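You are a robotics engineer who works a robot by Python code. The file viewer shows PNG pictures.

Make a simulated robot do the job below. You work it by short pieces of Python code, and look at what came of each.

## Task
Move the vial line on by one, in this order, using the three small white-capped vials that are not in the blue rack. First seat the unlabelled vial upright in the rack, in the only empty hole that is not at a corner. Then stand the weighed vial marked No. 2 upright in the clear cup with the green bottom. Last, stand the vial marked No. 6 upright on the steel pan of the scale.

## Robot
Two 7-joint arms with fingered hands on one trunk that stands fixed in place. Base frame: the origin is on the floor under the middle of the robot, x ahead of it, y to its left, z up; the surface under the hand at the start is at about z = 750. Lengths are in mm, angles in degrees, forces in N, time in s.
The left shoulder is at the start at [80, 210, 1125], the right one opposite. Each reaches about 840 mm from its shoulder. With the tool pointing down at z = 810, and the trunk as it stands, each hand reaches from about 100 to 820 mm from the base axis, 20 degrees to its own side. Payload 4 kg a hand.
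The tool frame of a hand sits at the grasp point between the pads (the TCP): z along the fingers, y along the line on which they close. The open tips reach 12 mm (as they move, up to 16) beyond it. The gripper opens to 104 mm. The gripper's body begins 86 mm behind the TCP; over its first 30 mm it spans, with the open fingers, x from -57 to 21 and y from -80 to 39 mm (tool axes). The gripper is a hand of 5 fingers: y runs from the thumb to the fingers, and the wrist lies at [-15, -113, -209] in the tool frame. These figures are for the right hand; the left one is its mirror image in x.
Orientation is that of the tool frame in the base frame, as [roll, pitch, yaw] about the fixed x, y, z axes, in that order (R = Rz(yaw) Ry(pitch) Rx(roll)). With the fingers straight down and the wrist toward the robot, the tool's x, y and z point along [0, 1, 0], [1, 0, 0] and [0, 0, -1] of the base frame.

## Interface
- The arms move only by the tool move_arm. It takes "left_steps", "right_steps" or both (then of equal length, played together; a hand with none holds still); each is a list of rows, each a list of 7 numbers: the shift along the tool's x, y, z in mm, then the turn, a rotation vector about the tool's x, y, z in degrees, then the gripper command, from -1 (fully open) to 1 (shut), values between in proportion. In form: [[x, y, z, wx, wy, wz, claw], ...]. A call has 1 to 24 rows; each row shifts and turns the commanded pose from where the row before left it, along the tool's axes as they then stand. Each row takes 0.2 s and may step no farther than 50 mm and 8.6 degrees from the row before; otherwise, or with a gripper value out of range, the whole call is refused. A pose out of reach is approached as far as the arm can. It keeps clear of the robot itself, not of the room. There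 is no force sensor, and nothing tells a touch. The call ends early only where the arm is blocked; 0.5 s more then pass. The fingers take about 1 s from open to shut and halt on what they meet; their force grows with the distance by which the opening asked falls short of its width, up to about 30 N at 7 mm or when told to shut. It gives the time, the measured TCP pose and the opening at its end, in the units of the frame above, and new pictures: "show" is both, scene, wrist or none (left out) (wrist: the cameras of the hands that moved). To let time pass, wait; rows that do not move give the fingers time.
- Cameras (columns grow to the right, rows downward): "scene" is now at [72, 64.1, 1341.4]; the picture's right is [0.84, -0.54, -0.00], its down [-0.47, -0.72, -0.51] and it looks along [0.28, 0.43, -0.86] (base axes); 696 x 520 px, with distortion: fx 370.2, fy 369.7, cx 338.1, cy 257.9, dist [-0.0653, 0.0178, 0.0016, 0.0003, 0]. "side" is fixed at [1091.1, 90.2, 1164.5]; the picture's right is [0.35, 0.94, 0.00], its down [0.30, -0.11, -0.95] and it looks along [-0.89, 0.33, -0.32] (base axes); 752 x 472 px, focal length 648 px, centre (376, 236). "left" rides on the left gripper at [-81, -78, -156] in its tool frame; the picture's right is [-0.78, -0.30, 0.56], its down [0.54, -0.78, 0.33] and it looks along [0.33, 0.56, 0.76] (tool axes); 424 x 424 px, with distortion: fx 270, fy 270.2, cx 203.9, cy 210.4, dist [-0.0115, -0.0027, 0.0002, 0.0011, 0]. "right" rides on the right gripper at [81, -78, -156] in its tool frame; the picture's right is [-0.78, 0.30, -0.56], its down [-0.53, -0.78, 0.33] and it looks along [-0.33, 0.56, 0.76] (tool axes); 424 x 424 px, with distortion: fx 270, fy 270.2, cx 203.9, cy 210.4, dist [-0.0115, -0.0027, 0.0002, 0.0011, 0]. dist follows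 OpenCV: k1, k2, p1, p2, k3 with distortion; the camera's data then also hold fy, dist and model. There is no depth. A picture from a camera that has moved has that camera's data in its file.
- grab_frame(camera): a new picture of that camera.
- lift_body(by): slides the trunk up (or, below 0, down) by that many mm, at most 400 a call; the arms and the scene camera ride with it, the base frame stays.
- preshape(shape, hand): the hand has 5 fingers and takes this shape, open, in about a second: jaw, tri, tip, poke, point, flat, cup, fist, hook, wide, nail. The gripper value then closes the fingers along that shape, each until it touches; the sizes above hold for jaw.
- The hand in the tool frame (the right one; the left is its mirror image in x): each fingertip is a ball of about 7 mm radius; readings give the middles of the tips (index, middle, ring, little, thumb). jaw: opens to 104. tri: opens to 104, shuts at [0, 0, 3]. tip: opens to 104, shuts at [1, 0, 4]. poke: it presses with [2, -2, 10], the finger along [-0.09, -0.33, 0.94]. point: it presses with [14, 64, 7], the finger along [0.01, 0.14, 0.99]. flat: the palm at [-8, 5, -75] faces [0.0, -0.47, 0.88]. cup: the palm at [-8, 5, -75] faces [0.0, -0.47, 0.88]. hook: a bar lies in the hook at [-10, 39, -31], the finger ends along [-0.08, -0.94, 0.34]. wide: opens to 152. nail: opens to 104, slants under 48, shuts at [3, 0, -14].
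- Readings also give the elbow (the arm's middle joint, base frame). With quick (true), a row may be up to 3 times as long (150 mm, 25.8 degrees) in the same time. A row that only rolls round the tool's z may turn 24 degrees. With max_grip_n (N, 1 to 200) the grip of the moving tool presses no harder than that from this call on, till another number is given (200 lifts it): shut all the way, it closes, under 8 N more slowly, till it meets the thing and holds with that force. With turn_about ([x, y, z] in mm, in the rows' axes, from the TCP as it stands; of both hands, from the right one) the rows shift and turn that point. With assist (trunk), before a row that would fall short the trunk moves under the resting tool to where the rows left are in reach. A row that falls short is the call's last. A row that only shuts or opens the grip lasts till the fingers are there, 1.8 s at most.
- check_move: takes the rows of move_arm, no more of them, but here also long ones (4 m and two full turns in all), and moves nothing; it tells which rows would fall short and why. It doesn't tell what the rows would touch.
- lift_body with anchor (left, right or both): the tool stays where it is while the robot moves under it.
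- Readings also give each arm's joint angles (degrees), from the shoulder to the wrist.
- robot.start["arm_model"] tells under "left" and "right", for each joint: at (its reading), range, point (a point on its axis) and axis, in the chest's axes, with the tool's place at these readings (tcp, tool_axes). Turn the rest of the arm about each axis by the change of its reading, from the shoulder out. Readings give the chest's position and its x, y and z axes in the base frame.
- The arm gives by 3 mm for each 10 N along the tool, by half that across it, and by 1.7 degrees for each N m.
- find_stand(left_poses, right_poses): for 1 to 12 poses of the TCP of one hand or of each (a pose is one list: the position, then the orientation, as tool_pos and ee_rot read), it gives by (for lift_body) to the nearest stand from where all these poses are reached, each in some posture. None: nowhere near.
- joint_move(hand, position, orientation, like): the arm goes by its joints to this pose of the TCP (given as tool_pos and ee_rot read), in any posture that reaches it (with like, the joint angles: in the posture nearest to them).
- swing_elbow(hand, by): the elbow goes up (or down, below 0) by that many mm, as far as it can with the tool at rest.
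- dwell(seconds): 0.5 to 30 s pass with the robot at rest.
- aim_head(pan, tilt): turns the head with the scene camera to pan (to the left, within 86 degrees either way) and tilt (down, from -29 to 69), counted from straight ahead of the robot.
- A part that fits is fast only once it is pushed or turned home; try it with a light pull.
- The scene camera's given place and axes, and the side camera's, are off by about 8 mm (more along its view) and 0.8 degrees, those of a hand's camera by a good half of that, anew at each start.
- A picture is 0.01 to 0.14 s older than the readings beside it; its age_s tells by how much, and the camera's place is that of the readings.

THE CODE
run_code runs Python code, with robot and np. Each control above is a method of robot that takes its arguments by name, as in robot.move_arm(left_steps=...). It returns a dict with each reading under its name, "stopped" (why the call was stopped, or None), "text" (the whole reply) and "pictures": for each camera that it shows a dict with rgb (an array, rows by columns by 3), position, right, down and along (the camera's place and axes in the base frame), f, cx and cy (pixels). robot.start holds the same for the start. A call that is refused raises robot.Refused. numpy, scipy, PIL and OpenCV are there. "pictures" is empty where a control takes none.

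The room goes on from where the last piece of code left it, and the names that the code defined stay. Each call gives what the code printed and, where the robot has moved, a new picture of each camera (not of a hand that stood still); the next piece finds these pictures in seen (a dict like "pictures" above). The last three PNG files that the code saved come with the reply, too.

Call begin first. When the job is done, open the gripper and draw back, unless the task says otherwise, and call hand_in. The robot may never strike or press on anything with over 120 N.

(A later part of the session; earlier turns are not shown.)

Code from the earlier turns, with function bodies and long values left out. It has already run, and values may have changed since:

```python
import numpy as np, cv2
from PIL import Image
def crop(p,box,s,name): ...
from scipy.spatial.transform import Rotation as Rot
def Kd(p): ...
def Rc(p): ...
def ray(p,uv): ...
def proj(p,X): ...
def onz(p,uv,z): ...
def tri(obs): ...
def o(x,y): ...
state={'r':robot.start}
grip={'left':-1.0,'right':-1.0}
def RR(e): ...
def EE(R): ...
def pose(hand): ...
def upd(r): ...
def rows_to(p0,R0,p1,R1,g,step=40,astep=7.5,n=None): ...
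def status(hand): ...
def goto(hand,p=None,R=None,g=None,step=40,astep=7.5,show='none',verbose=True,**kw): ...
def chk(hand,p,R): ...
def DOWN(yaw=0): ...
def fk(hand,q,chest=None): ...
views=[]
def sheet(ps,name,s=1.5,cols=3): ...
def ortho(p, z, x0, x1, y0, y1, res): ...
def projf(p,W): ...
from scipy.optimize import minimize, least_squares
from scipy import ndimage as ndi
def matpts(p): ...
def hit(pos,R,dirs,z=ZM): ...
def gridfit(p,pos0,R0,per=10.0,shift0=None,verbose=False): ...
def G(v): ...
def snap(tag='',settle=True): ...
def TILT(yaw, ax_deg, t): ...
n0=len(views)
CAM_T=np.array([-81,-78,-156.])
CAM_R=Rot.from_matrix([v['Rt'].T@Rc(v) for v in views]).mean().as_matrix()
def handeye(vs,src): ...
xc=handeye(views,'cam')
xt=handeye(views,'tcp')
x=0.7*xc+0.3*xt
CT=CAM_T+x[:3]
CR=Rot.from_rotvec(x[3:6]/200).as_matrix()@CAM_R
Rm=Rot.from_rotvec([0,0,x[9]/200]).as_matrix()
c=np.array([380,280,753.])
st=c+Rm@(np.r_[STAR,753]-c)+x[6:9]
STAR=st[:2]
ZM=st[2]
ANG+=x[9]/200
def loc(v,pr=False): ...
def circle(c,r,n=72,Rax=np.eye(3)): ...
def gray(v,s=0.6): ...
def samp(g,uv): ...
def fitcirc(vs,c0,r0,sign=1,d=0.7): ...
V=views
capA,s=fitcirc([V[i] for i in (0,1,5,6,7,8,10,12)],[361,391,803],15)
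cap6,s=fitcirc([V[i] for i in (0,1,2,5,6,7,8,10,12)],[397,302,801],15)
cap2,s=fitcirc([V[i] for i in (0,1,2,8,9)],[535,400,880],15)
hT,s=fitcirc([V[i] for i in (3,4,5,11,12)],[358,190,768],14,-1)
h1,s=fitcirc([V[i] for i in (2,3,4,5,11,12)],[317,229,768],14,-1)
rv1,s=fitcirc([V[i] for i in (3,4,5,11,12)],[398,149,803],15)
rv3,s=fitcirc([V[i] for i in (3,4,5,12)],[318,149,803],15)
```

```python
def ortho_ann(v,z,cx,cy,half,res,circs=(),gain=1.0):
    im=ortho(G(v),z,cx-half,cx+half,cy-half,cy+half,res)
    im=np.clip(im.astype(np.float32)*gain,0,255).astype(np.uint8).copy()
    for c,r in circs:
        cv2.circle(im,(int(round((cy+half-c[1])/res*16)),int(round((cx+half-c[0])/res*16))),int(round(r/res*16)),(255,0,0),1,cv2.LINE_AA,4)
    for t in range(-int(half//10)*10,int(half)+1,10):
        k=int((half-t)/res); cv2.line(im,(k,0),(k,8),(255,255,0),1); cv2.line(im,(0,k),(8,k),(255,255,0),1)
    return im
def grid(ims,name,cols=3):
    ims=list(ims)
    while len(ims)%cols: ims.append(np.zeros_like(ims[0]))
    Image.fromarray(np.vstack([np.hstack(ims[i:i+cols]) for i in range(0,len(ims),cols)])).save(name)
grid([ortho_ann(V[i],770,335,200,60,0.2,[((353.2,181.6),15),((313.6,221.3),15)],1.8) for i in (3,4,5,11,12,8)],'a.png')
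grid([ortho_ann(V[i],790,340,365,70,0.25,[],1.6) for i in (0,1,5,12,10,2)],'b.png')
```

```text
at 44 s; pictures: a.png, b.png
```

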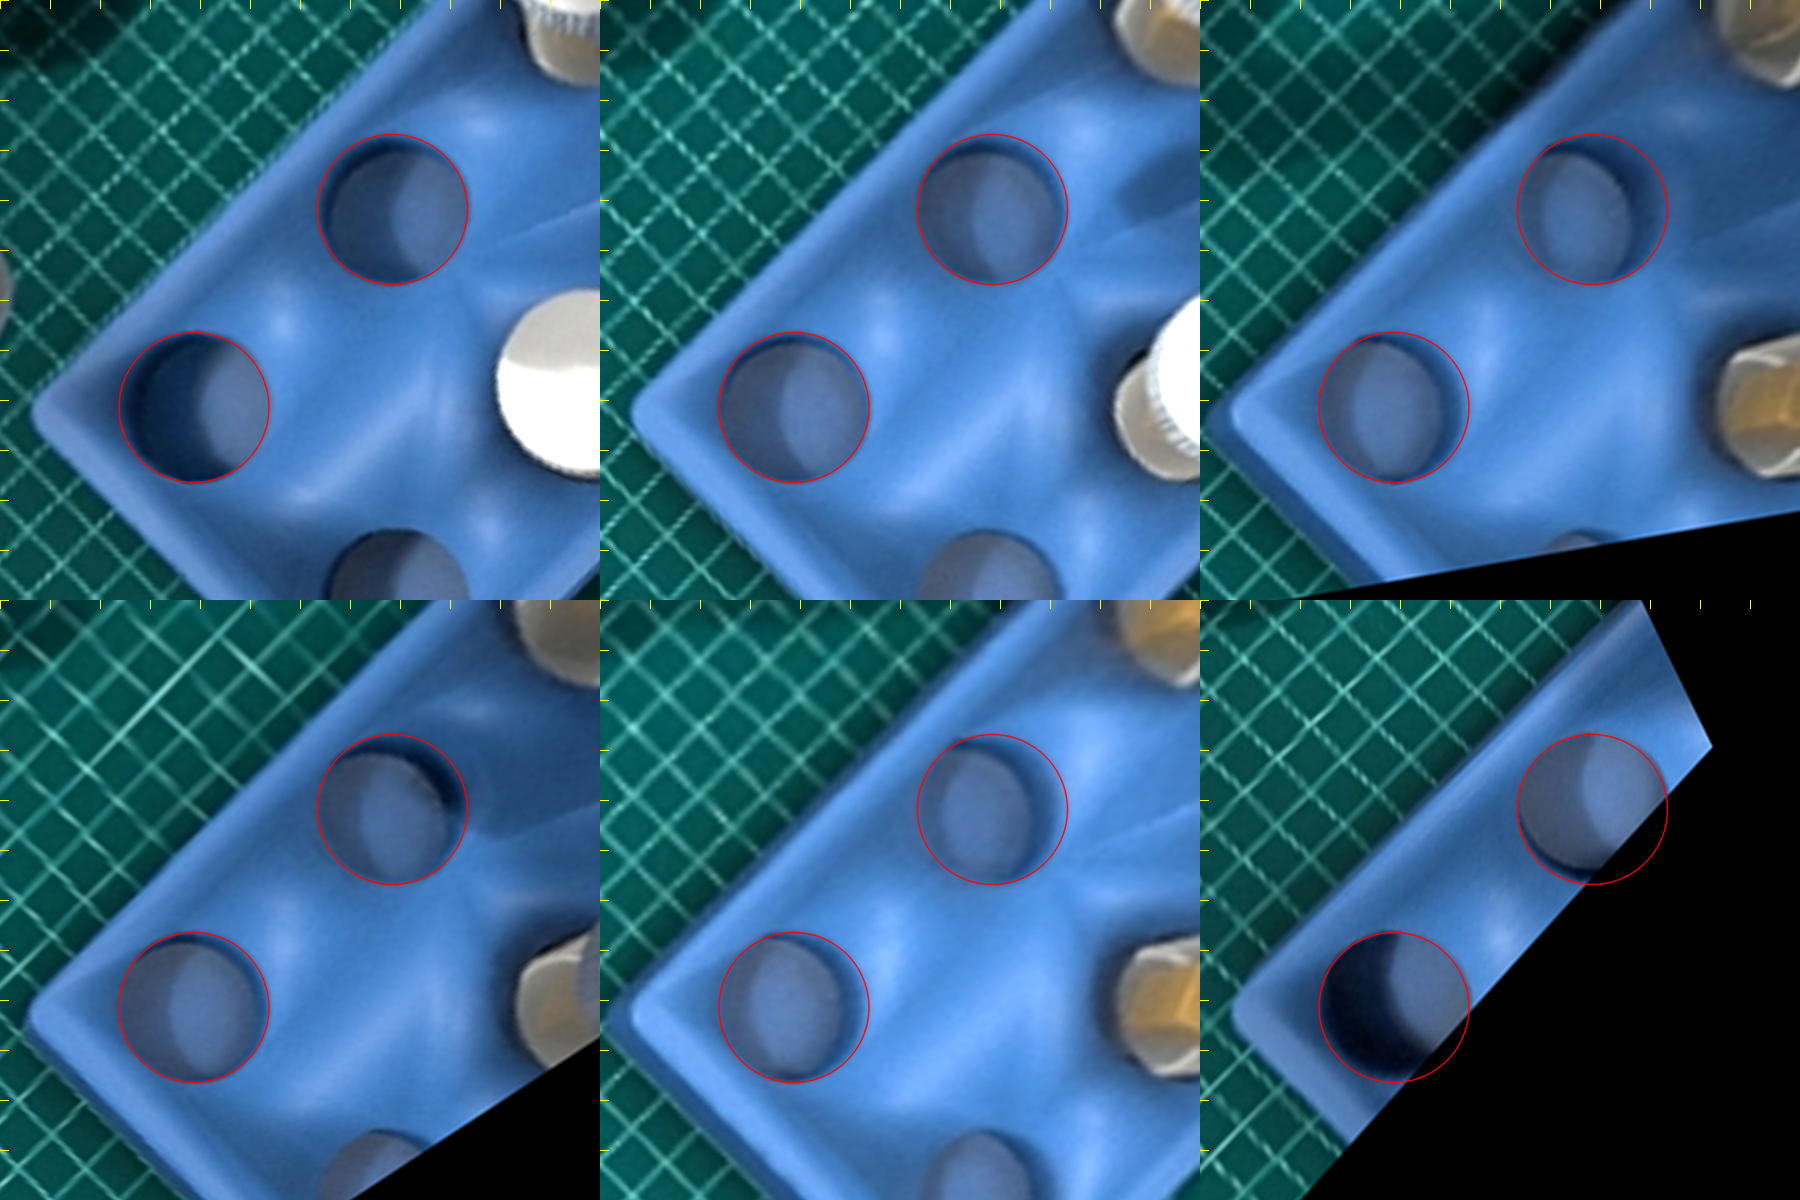

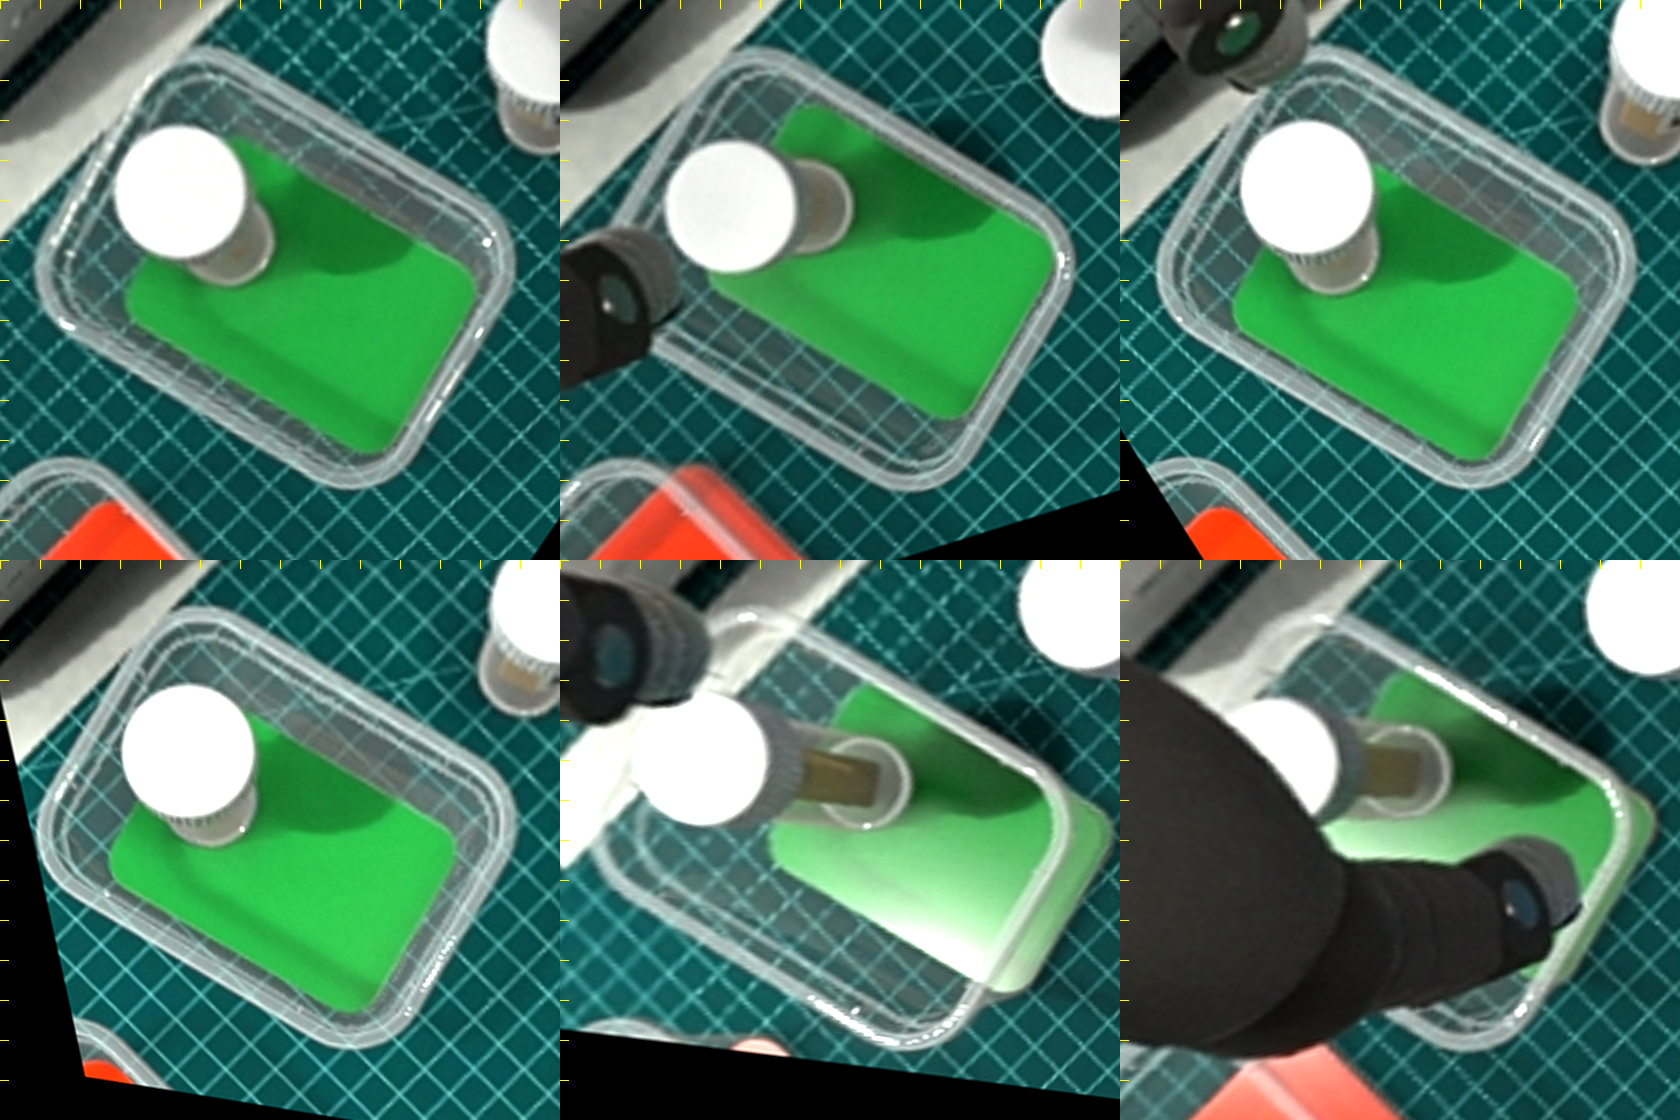

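```python
HOLE=np.array([353.3,181.6]); CUP=np.array([343.0,366.2])
def rel(dp,R0,R1=None,step=20,astep=7.5,g=None,n=None,**kw):
    if g is not None: grip['left']=g
    rows=rows_to(np.zeros(3),R0,np.array(dp,float),R0 if R1 is None else R1,grip['left'],step,astep,n)
    return upd(robot.move_arm(left_steps=rows,show='none',**kw))
def look(pr=True):
    v=loc(snap(),pr); return v
def servo(p,R,it=3,tol=0.5,step=20):
    p=np.array(p,float)
    v=look(False)
    for i in range(it):
        e=p-v['gtcp']; ea=np.degrees(Rot.from_matrix(R@v['gRt'].T).magnitude())
        assert np.linalg.norm(v['gtcp']-v['tcp'])<4.5,('vision and reading disagree',v['gtcp'],v['tcp'])
        if np.linalg.norm(e)<tol and ea<0.3: break
        r=rel(e,v['gRt'],R,step=step)
        if r['stopped']: break
        v=look(False)
    print('vis',v['gtcp'],EE(v['gRt']),'read',v['tcp'],'w',state['r']['left_gripper_width'])
    return v
def zoom(v,box,s,marks=(),gain=1.3):
    x0,y0,x1,y1=box
    im=cv2.resize(np.clip(v['rgb'][y0:y1,x0:x1].astype(np.float32)*gain,0,255).astype(np.uint8),None,fx=s,fy=s,interpolation=cv2.INTER_CUBIC)
    for pts,col in marks:
        uv=(projf(G(v) if 'gpos' in v else v,pts)-[x0,y0]+0.5)*s-0.5
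        cv2.polylines(im,[np.round(uv*16).astype(np.int32)],True,col,1,cv2.LINE_AA,4)
    return im
def tipmarks(v):
    out=[]
    for t in np.array(state['r']['left_fingertips'])[[0,1,4]]:
        c=v['gtcp']+v['gRt']@t; z=c-v['gpos']; z/=np.linalg.norm(z); a=np.cross(z,[0,0,1]);a/=np.linalg.norm(a)
        out.append((circle(c,7,24,np.c_[a,np.cross(z,a),z]),(0,255,255)))
    return out
RA=DOWN(-30)
pA=np.r_[capA[:2],0]-RA[:,1]*0.8
goto('left',pA+[0,0,870],RA,g=0.1)
v=servo(pA+[0,0,830],RA)
print(state['r']['left_fingertips'])
Image.fromarray(zoom(v,(130,160,350,380),4,tipmarks(v)+[(circle(capA[:3],15.8),(255,0,0))])).save('a.png')
```

```text
t 45.3 left [357.8, 387.4, 870.9] [-179.8, 0.1, 60.1] w 47.0 q [66.2, 7.4, -14.3, 93.8, 38.4, -93.6, -76.7] elb [82.8, 229.1, 1004.0] chest z 1303.7
vis [358.11 386.54 830.25] [179.52  -0.22  59.94] read [356.8 386.8 828.6] w 47.0
[[-9.1, 30.9, 4.4], [8.7, 30.0, 3.2], [24.5, -7.1, -55.2], [36.7, -8.2, -60.4], [0.0, -31.5, 2.4]]
at 49 s; pictures: scene, left, side, a.png
```

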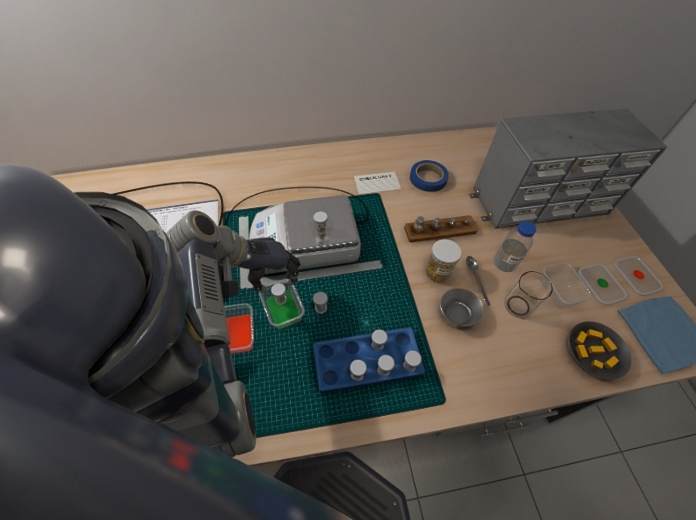

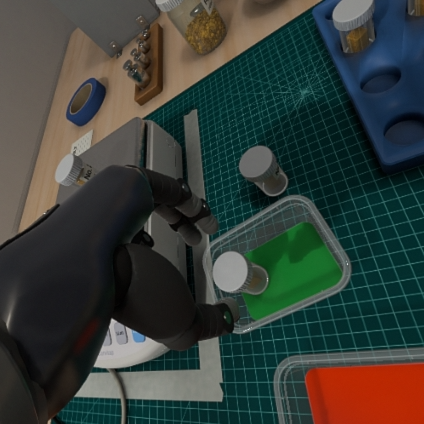

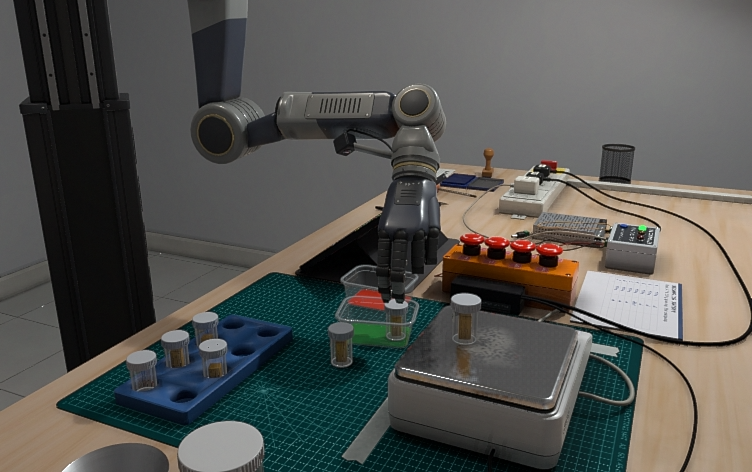

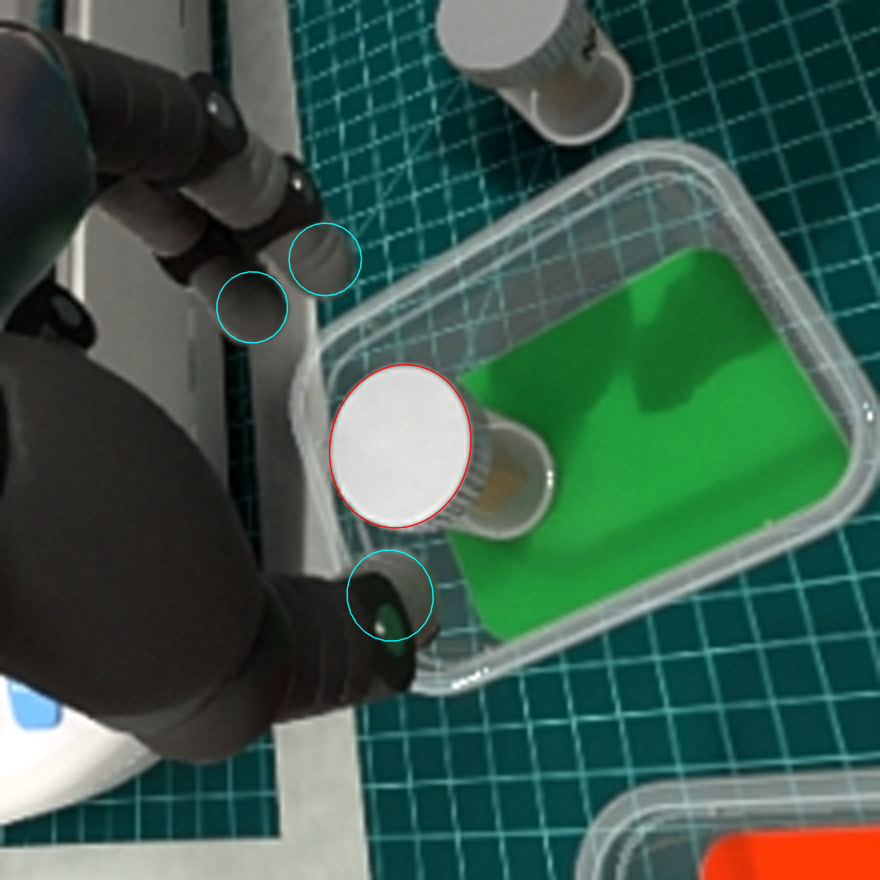

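```python
v=servo(pA+[0,0,812],RA,it=2,step=10)
v=servo(pA+[0,0,801.5],RA,it=2,step=6)
Image.fromarray(zoom(v,(130,160,350,380),4,tipmarks(v)+[(circle(capA[:3],15.8),(255,0,0)),(circle(capA[:3]-[0,0,10],15.8),(255,128,0))])).save('a.png')
def side(box,s=6,name='b.png'):
    p=robot.grab_frame(camera='side')['pictures']['side']; Image.fromarray(zoom(p,box,s)).save(name); return p
side((320,250,470,380))
```

```text
vis [357.25 387.03 811.81] [-179.77    0.09   59.97] read [356.  388.1 810.7] w 47.0
vis [357.88 386.69 803.47] [179.72  -0.21  60.06] read [357.6 386.1 802.9] w 47.4
at 55 s; pictures: scene, left, side, a.png, b.png
```

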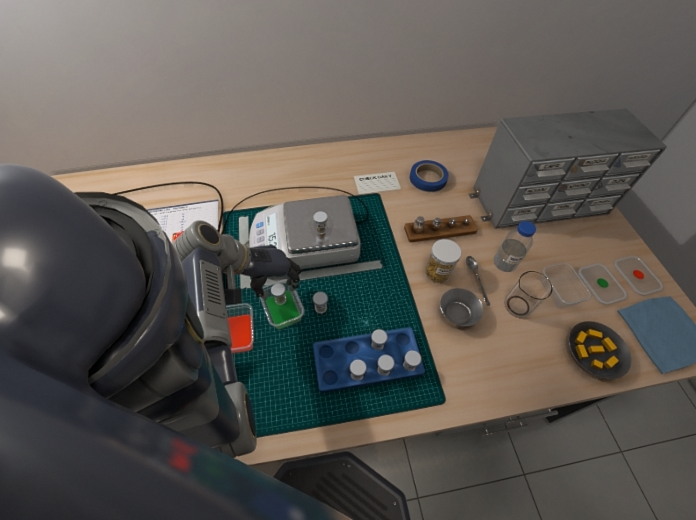

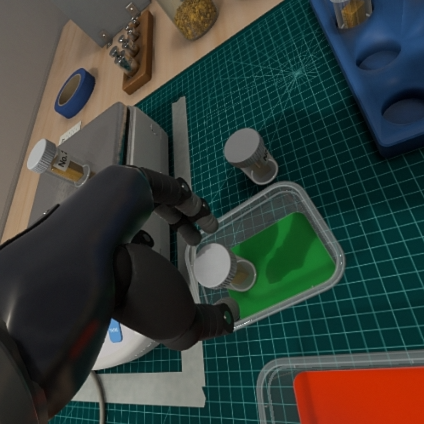

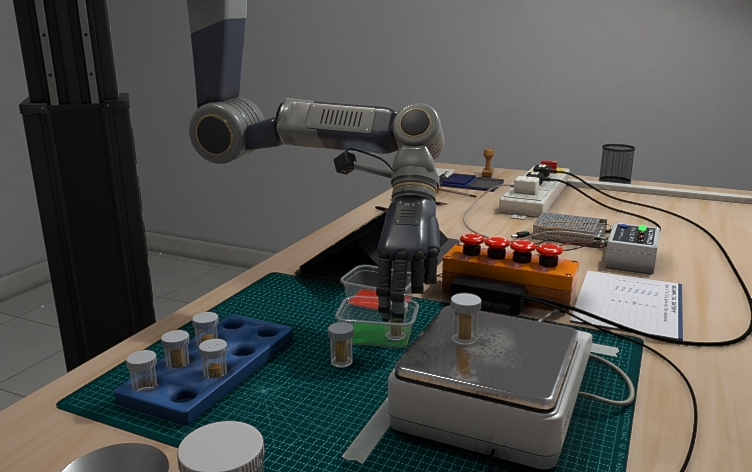

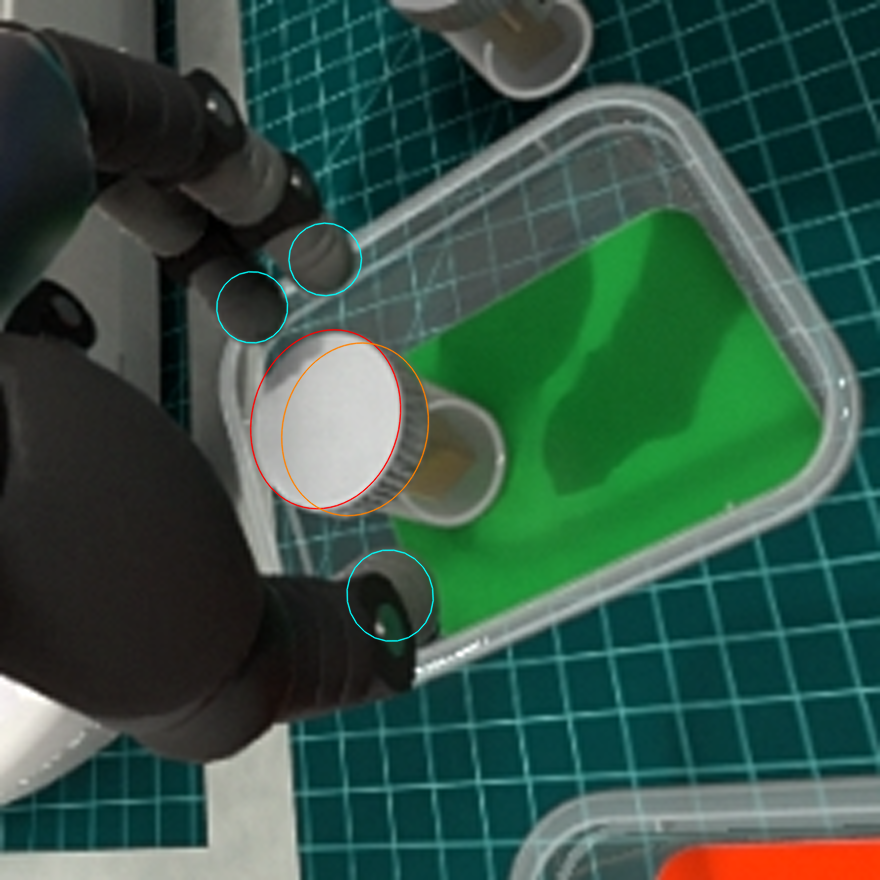

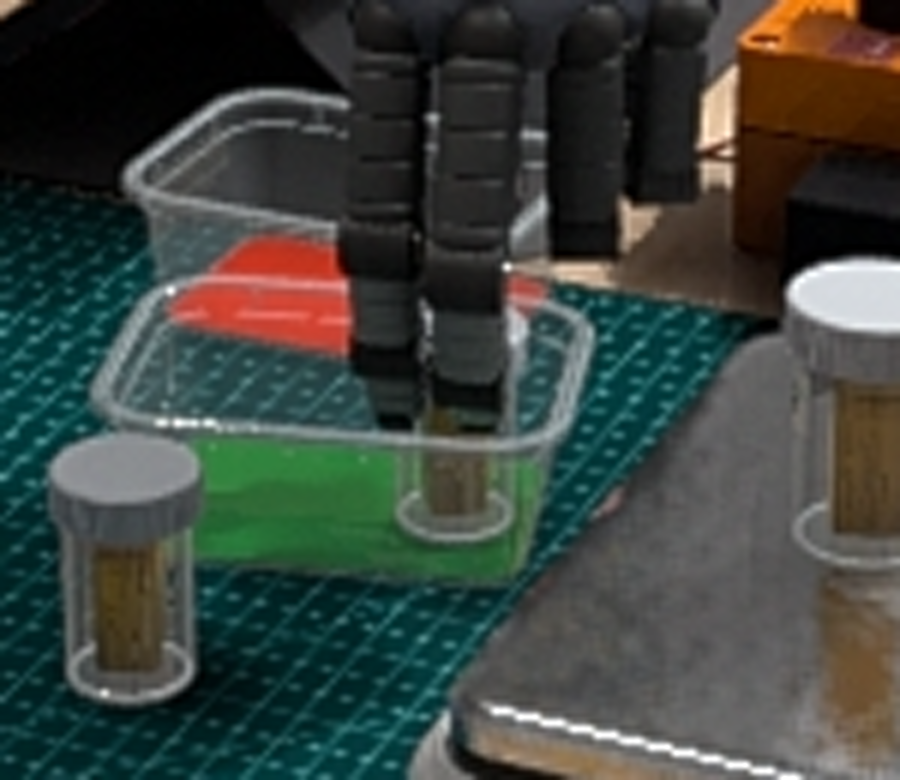

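```python
r=rel([0,0,0],RA,g=0.22)
v=look(); print(state['r']['left_gripper_width'],state['r']['left_fingertips'])
e=pA+[0,0,802]-v['gtcp']; print(e)
r=rel(e*0.8,v['gRt'],RA)
v=look(); print(state['r']['left_gripper_width'],state['r']['left_fingertips'])
Image.fromarray(zoom(v,(130,160,350,380),4,tipmarks(v)+[(circle(capA[:3],15.8),(255,0,0)),(circle(capA[:3]-[0,0,9],15.8),(255,128,0))])).save('a.png')
```

```text
grid score 0.97 tcp vis [356.18 387.32 799.63] [-179.59   -0.1    59.93] read [355.8 387.8 799.6] camread [356.41 388.51 799.43]
39.8 [[-8.5, 27.2, 4.0], [9.3, 26.7, 5.3], [24.9, -6.8, -56.3], [35.3, -7.3, -61.7], [-0.3, -28.6, 3.1]]
[ 1.5  -0.48  2.37]
grid score 0.97 tcp vis [357.16 387.26 801.25] [-180.      0.13   59.94] read [356.6 388.  799.6] camread [357.5  388.09 800.39]
39.6 [[-8.5, 27.2, 4.0], [8.5, 26.6, 4.3], [24.9, -6.8, -56.3], [35.3, -7.3, -61.7], [-0.2, -28.3, 3.1]]
at 58 s; pictures: scene, left, side, a.png
```

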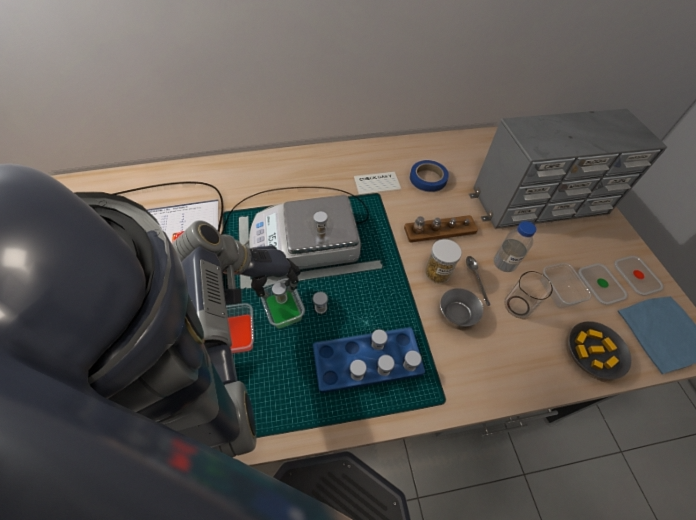

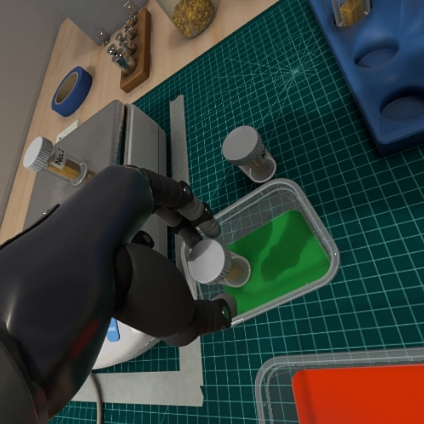

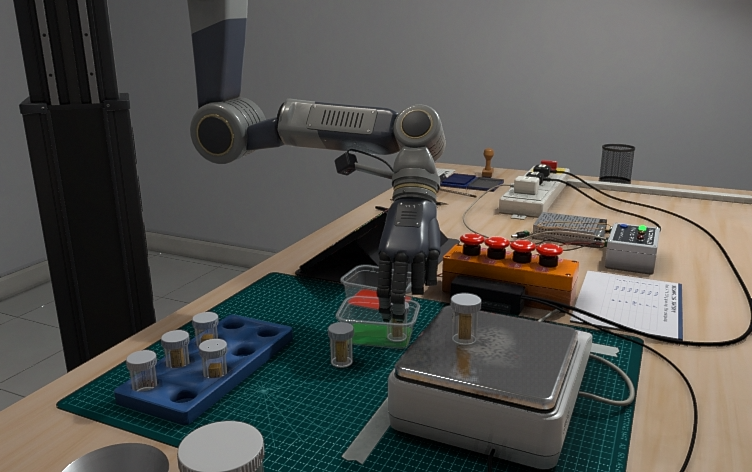

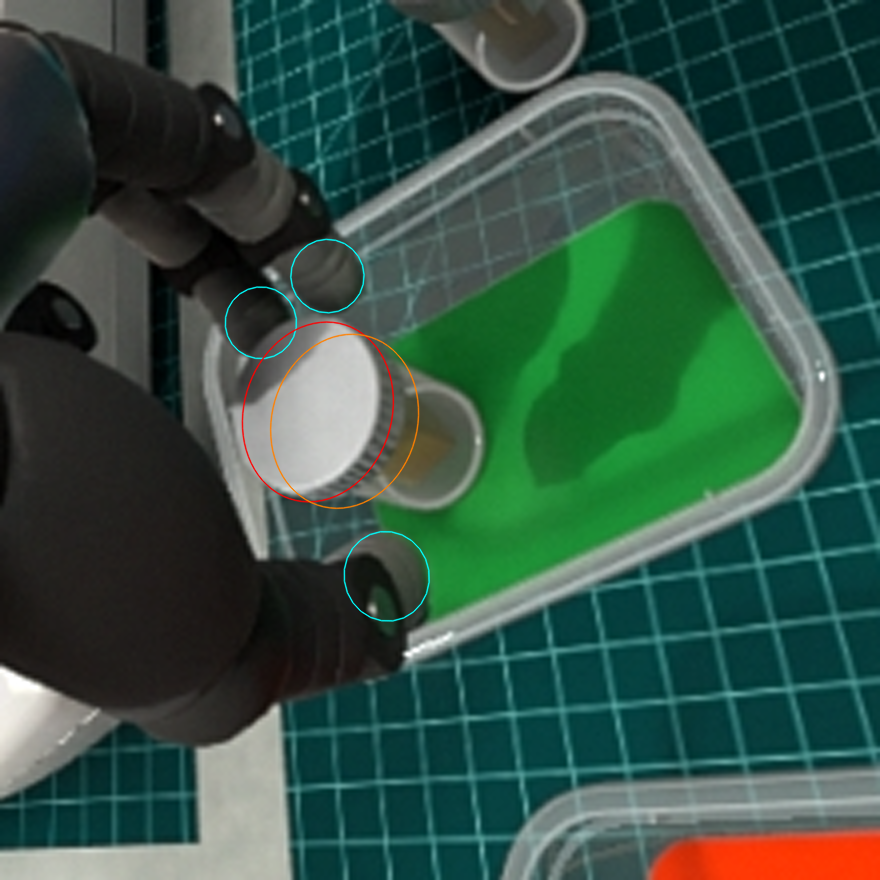

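```python
def fitcap(v,c0,r=15.8,Rax=np.eye(3),fixz=True):
    g=np.log(gray(v)+15); q=G(v); c0=np.array(c0,float)
    def cen(x): return c0+Rax@(np.r_[x,0] if fixz else x)
    def cost(x,d):
        e=samp(g,projf(q,circle(cen(x),r-d,Rax=Rax)))-samp(g,projf(q,circle(cen(x),r+d,Rax=Rax)))
        return -np.tanh(e*2.5).mean()
    n=2 if fixz else 3; x=np.zeros(n)
    for dd in (2.5,1.2,0.6):
        res=minimize(cost,x,args=(dd,),method='Nelder-Mead',options=dict(initial_simplex=np.vstack([x,x+np.eye(n)*dd]),xatol=0.02,fatol=1e-5)); x=res.x
    return cen(x),-res.fun
c,s=fitcap(v,capA[:3]); print(c,s,'in tool',v['gRt'].T@(c-v['gtcp']))
e=np.r_[c[:2],802.2]-RA[:,1]*0.3-v['gtcp']; print(e)
r=rel(e,v['gRt'],RA)
v=look()
c,s=fitcap(v,c); print(c,s,'in tool',v['gRt'].T@(c-v['gtcp']))
Image.fromarray(zoom(v,(130,160,350,380),4,tipmarks(v)+[(circle(c,15.8),(255,0,0)),(circle(c-[0,0,9],15.8),(255,128,0))])).save('a.png')
```

```text
[361.31 386.57 803.58] 0.5839939713478088 in tool [ 1.48  3.94 -2.33]
[ 3.9  -0.54  0.95]
grid score 0.98 tcp vis [361.46 387.37 802.13] [179.99   0.13  59.92] read [360.7 387.8 801.8] camread [361.07 388.18 801.43]
[362.6  387.04 803.58] 0.6381632685661316 in tool [ 0.28  1.16 -1.45]
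at 59 s; pictures: scene, left, side, a.png
```

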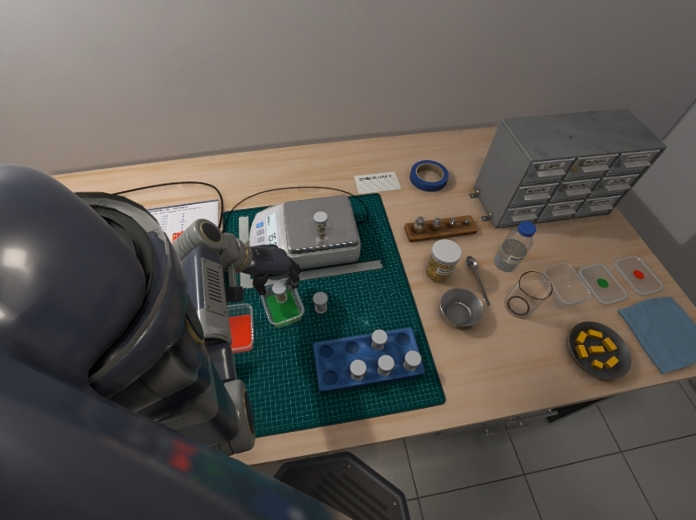

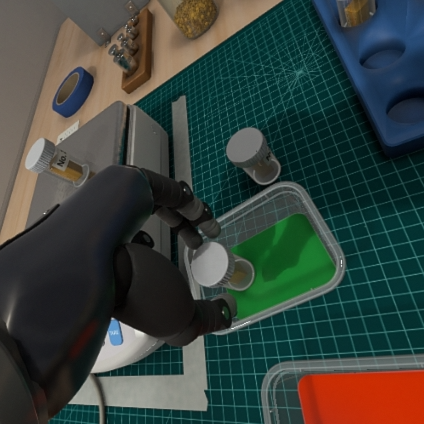

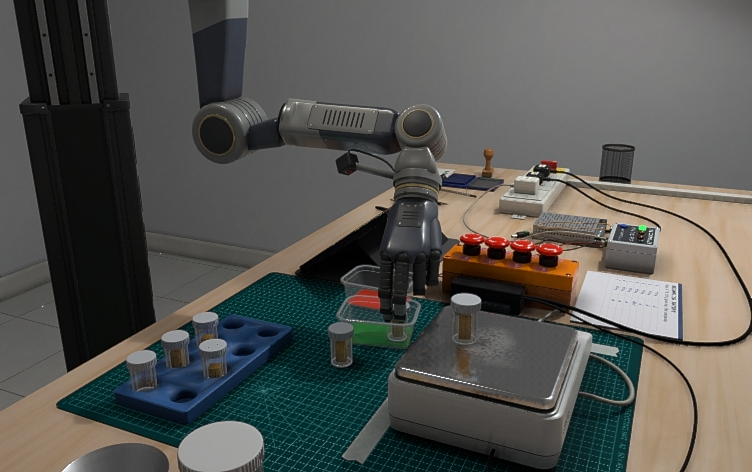

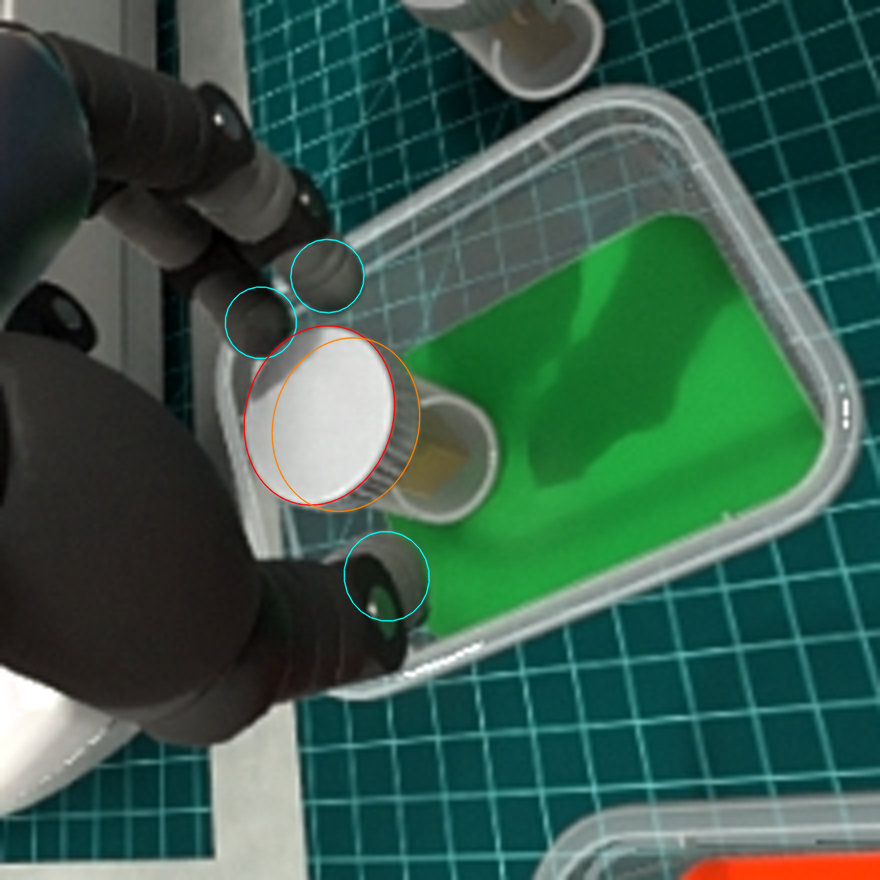

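```python
r=rel([0,0,0],RA,g=1.0,max_grip_n=6)
v=look(); print(state['r']['left_gripper_width'],state['r']['left_fingertips'])
c,s=fitcap(v,c); print(c,s,'in tool',v['gRt'].T@(c-v['gtcp']))
Image.fromarray(zoom(v,(130,160,350,380),4,tipmarks(v)+[(circle(c,15.8),(255,0,0)),(circle(c-[0,0,49.5],13),(255,128,0))])).save('a.png')
```

```text
grid score 0.97 tcp vis [361.56 386.7  801.76] [-179.99    0.14   59.93] read [360.8 387.1 801.4] camread [361.34 385.92 800.67]
23.6 [[-9.3, 18.7, 5.2], [9.1, 18.3, 3.4], [24.6, -8.2, -62.0], [35.5, -8.0, -68.3], [0.1, -22.3, 3.2]]
[360.65 387.68 803.58] 0.6116824746131897 in tool [ 0.39 -1.28 -1.83]
at 60 s; pictures: scene, left, side, a.png
```

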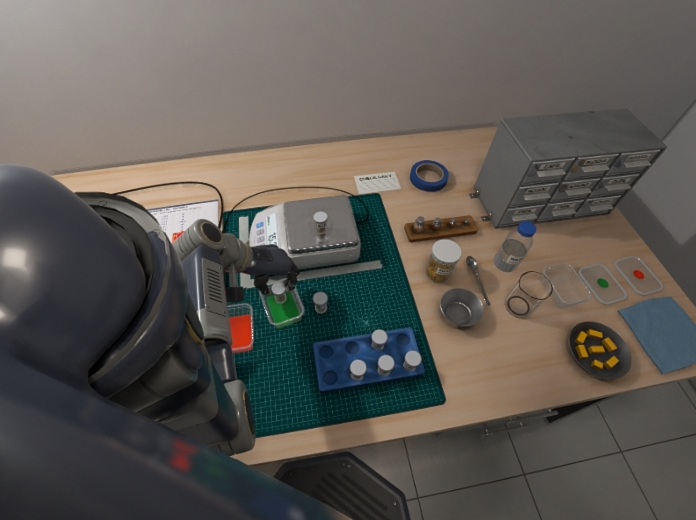

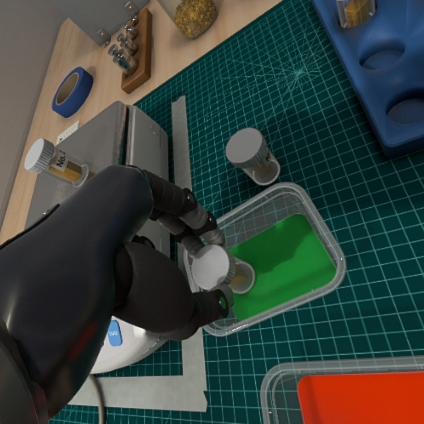

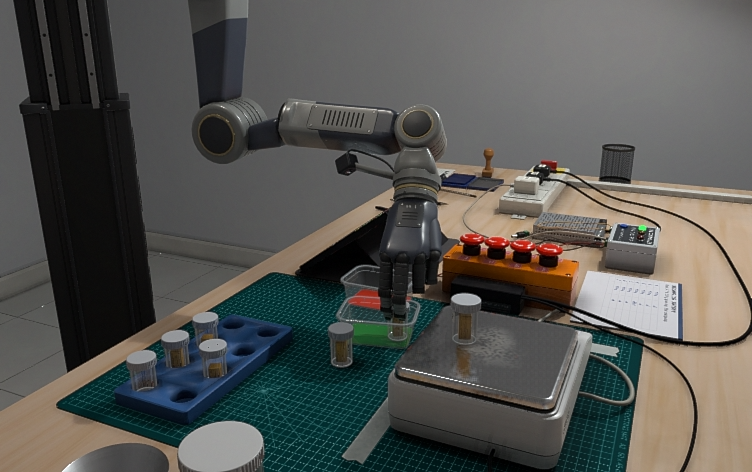

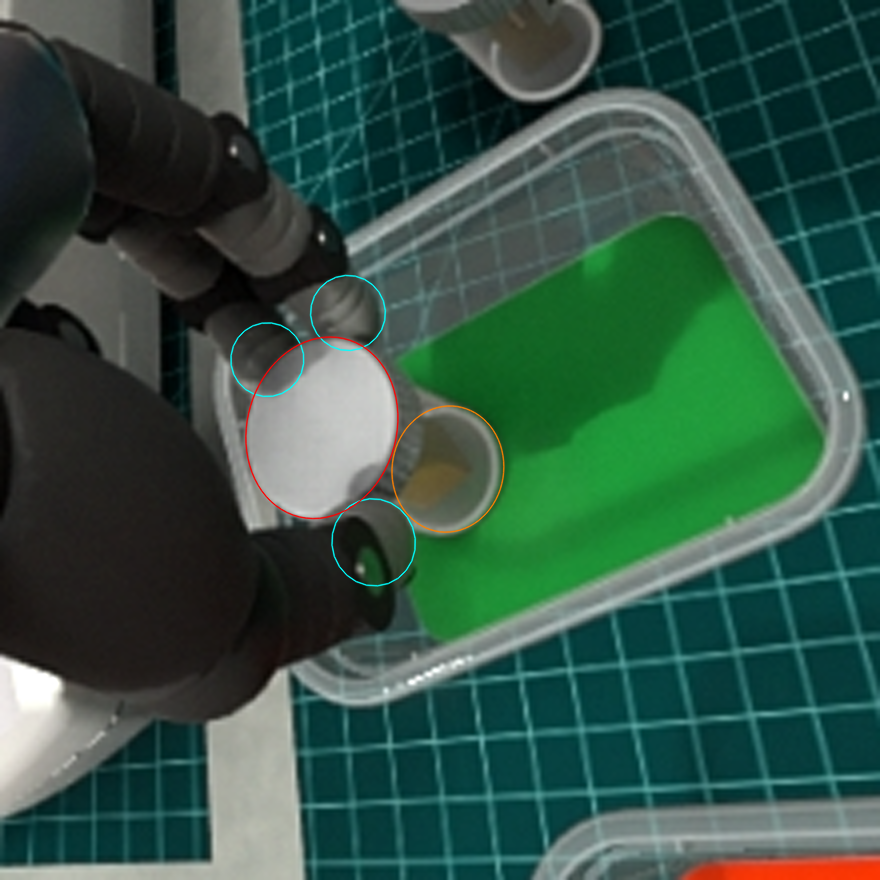

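```python
ct=v['gRt'].T@(c-v['gtcp'])
r=rel([0,0,20],v['gRt'],step=5)
r=rel([0,0,60],v['gRt'],step=12)
def held(v,ct,name='a.png'):
    c,s=fitcap(v,v['gtcp']+v['gRt']@ct,Rax=v['gRt']); ct2=v['gRt'].T@(c-v['gtcp'])
    # bottom ring: bright ridge
    g=np.log(gray(v,0.5)+15); q=G(v); b0=c+v['gRt']@np.array([0,0,49.0])
    def cost(x,d):
        b=b0+v['gRt']@np.r_[x,0]
        f=lambda r: samp(g,projf(q,circle(b,r,Rax=v['gRt'])))
        return -np.tanh((f(12.2)-f(12.2+2*d))*2.5).mean()
    x=np.zeros(2)
    for dd in (1.5,0.9):
        x=minimize(cost,x,args=(dd,),method='Nelder-Mead',options=dict(initial_simplex=np.vstack([x,x+np.eye(2)*dd]),xatol=0.02,fatol=1e-5)).x
    b=b0+v['gRt']@np.r_[x,0]; bt=v['gRt'].T@(b-v['gtcp'])
    print('cap in tool',ct2,'bottom in tool',bt,'cap',c,'bottom',b,'w',state['r']['left_gripper_width'])
    Image.fromarray(zoom(v,(160,200,310,350),6,[(circle(c,15.8,Rax=v['gRt']),(255,0,0)),(circle(b,13,Rax=v['gRt']),(255,128,0))])).save(name)
    return ct2,bt
v=look()
ct,bt=held(v,ct)
p=side((320,220,470,380))
```

```text
grid score 1.09 tcp vis [360.72 387.29 882.42] [-179.98    0.13   59.93] read [359.9 386.9 881.8] camread [360.1  387.12 881.33]
cap in tool [ 0.38 -1.77 -1.83] bottom in tool [ 1.34 -1.35 47.17] cap [359.38 388.5  884.25] bottom [360.16 389.04 835.25] w 23.0
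at 64 s; pictures: scene, left, side, a.png, b.png
```

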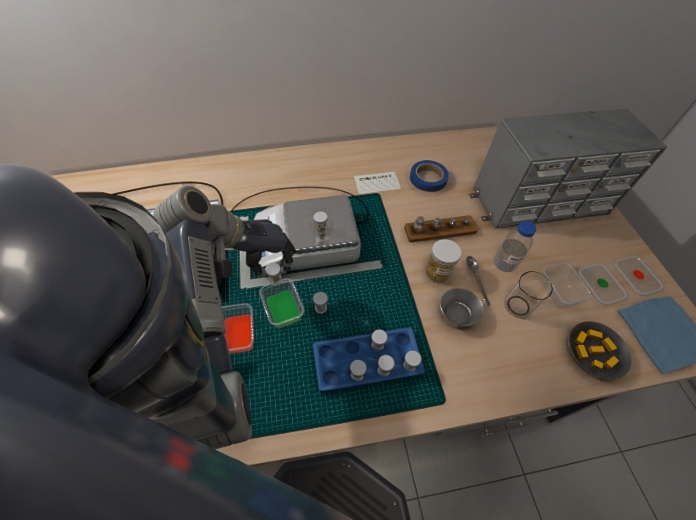

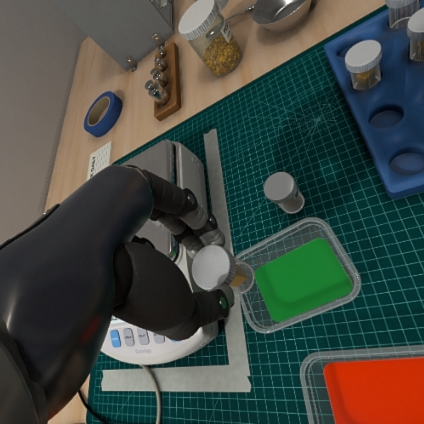

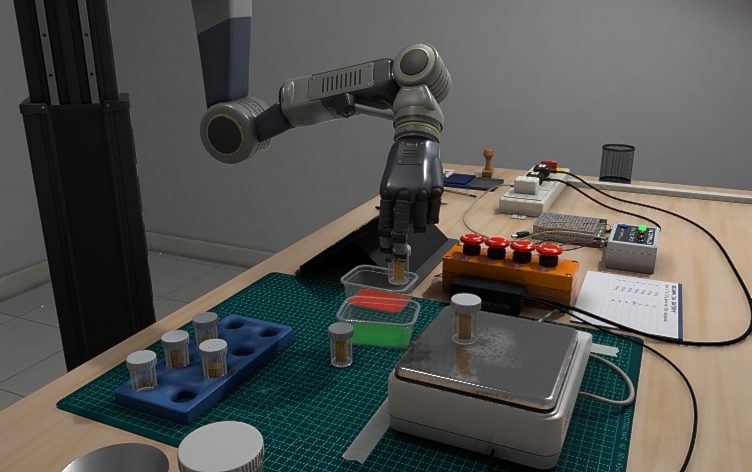

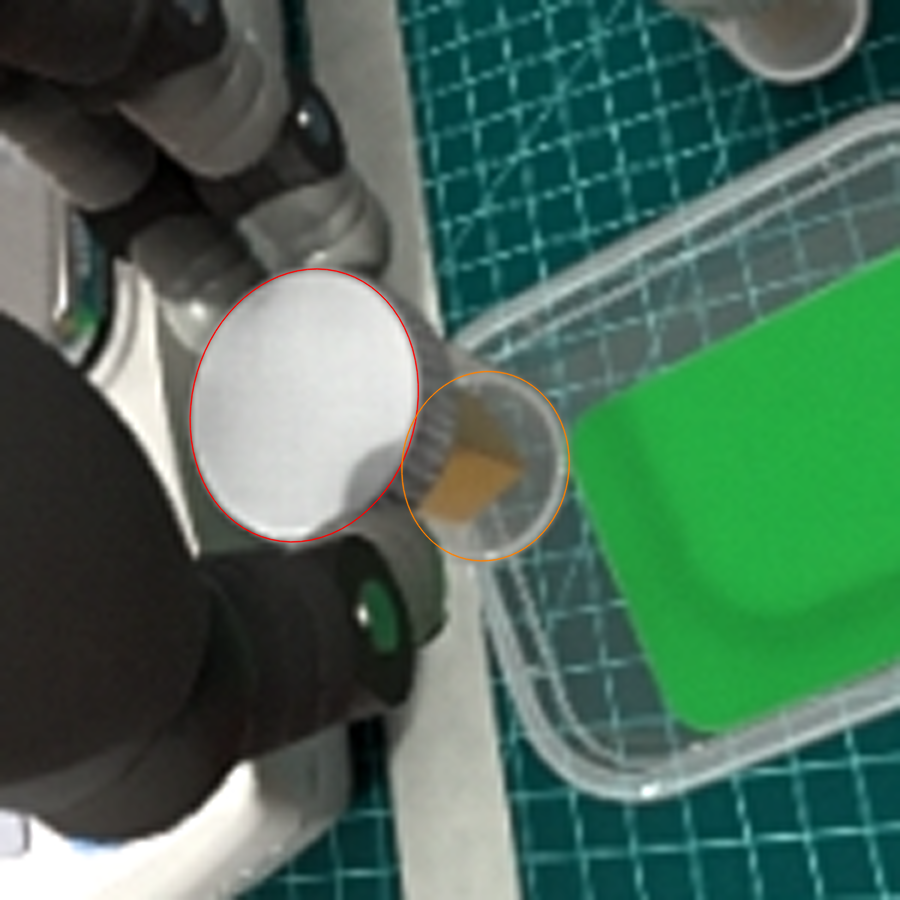

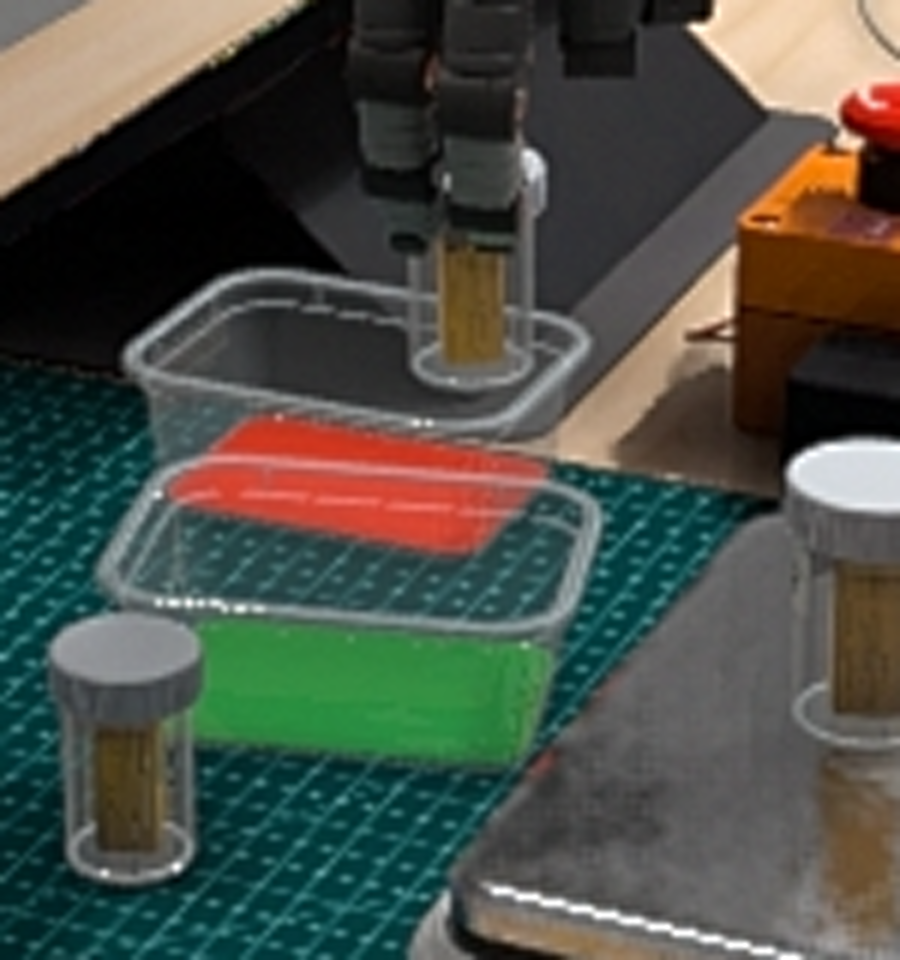

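```python
RB=DOWN(8)
off=np.array([0.9,-1.5,47.7])
def tcp_for(b,R): return np.array(b,float)-R@off
goto('left',tcp_for(np.r_[HOLE,835],RB),RB,step=20,astep=4)
v=servo(tcp_for(np.r_[HOLE,815],RB),RB,it=1,step=10)
v=servo(tcp_for(np.r_[HOLE,782],RB),RB,it=3,step=8)
ct,bt=held(v,ct,'c.png')
b=v['gtcp']+v['gRt']@bt
Image.fromarray(zoom(v,(160,190,330,360),6,[(circle(np.r_[HOLE,770],14.7),(255,0,0)),(circle(b,13),(255,128,0))],gain=1.8)).save('a.png')
p=side((150,260,310,400))
```

```text
t 67.1 left [356.9, 180.5, 881.4] [179.9, 0.0, 97.7] w 23.0 q [70.6, -43.7, -44.2, 119.2, -10.0, -52.5, -32.3] elb [-7.4, 10.7, 1098.4] chest z 1304.5
vis [353.75 181.19 863.28] [-180.     -0.14   98.34] read [353.8 181.  862.2] w 23.0
vis [355.83 181.44 829.97] [179.92   0.13  97.8 ] read [355. 182. 830.] w 23.0
cap in tool [ 0.46 -1.58 -1.83] bottom in tool [ 1.4  -1.39 47.17] cap [354.2  181.69 831.8 ] bottom [354.35 182.55 782.79] w 23.0
at 73 s; pictures: scene, left, side, c.png, a.png, b.png
```

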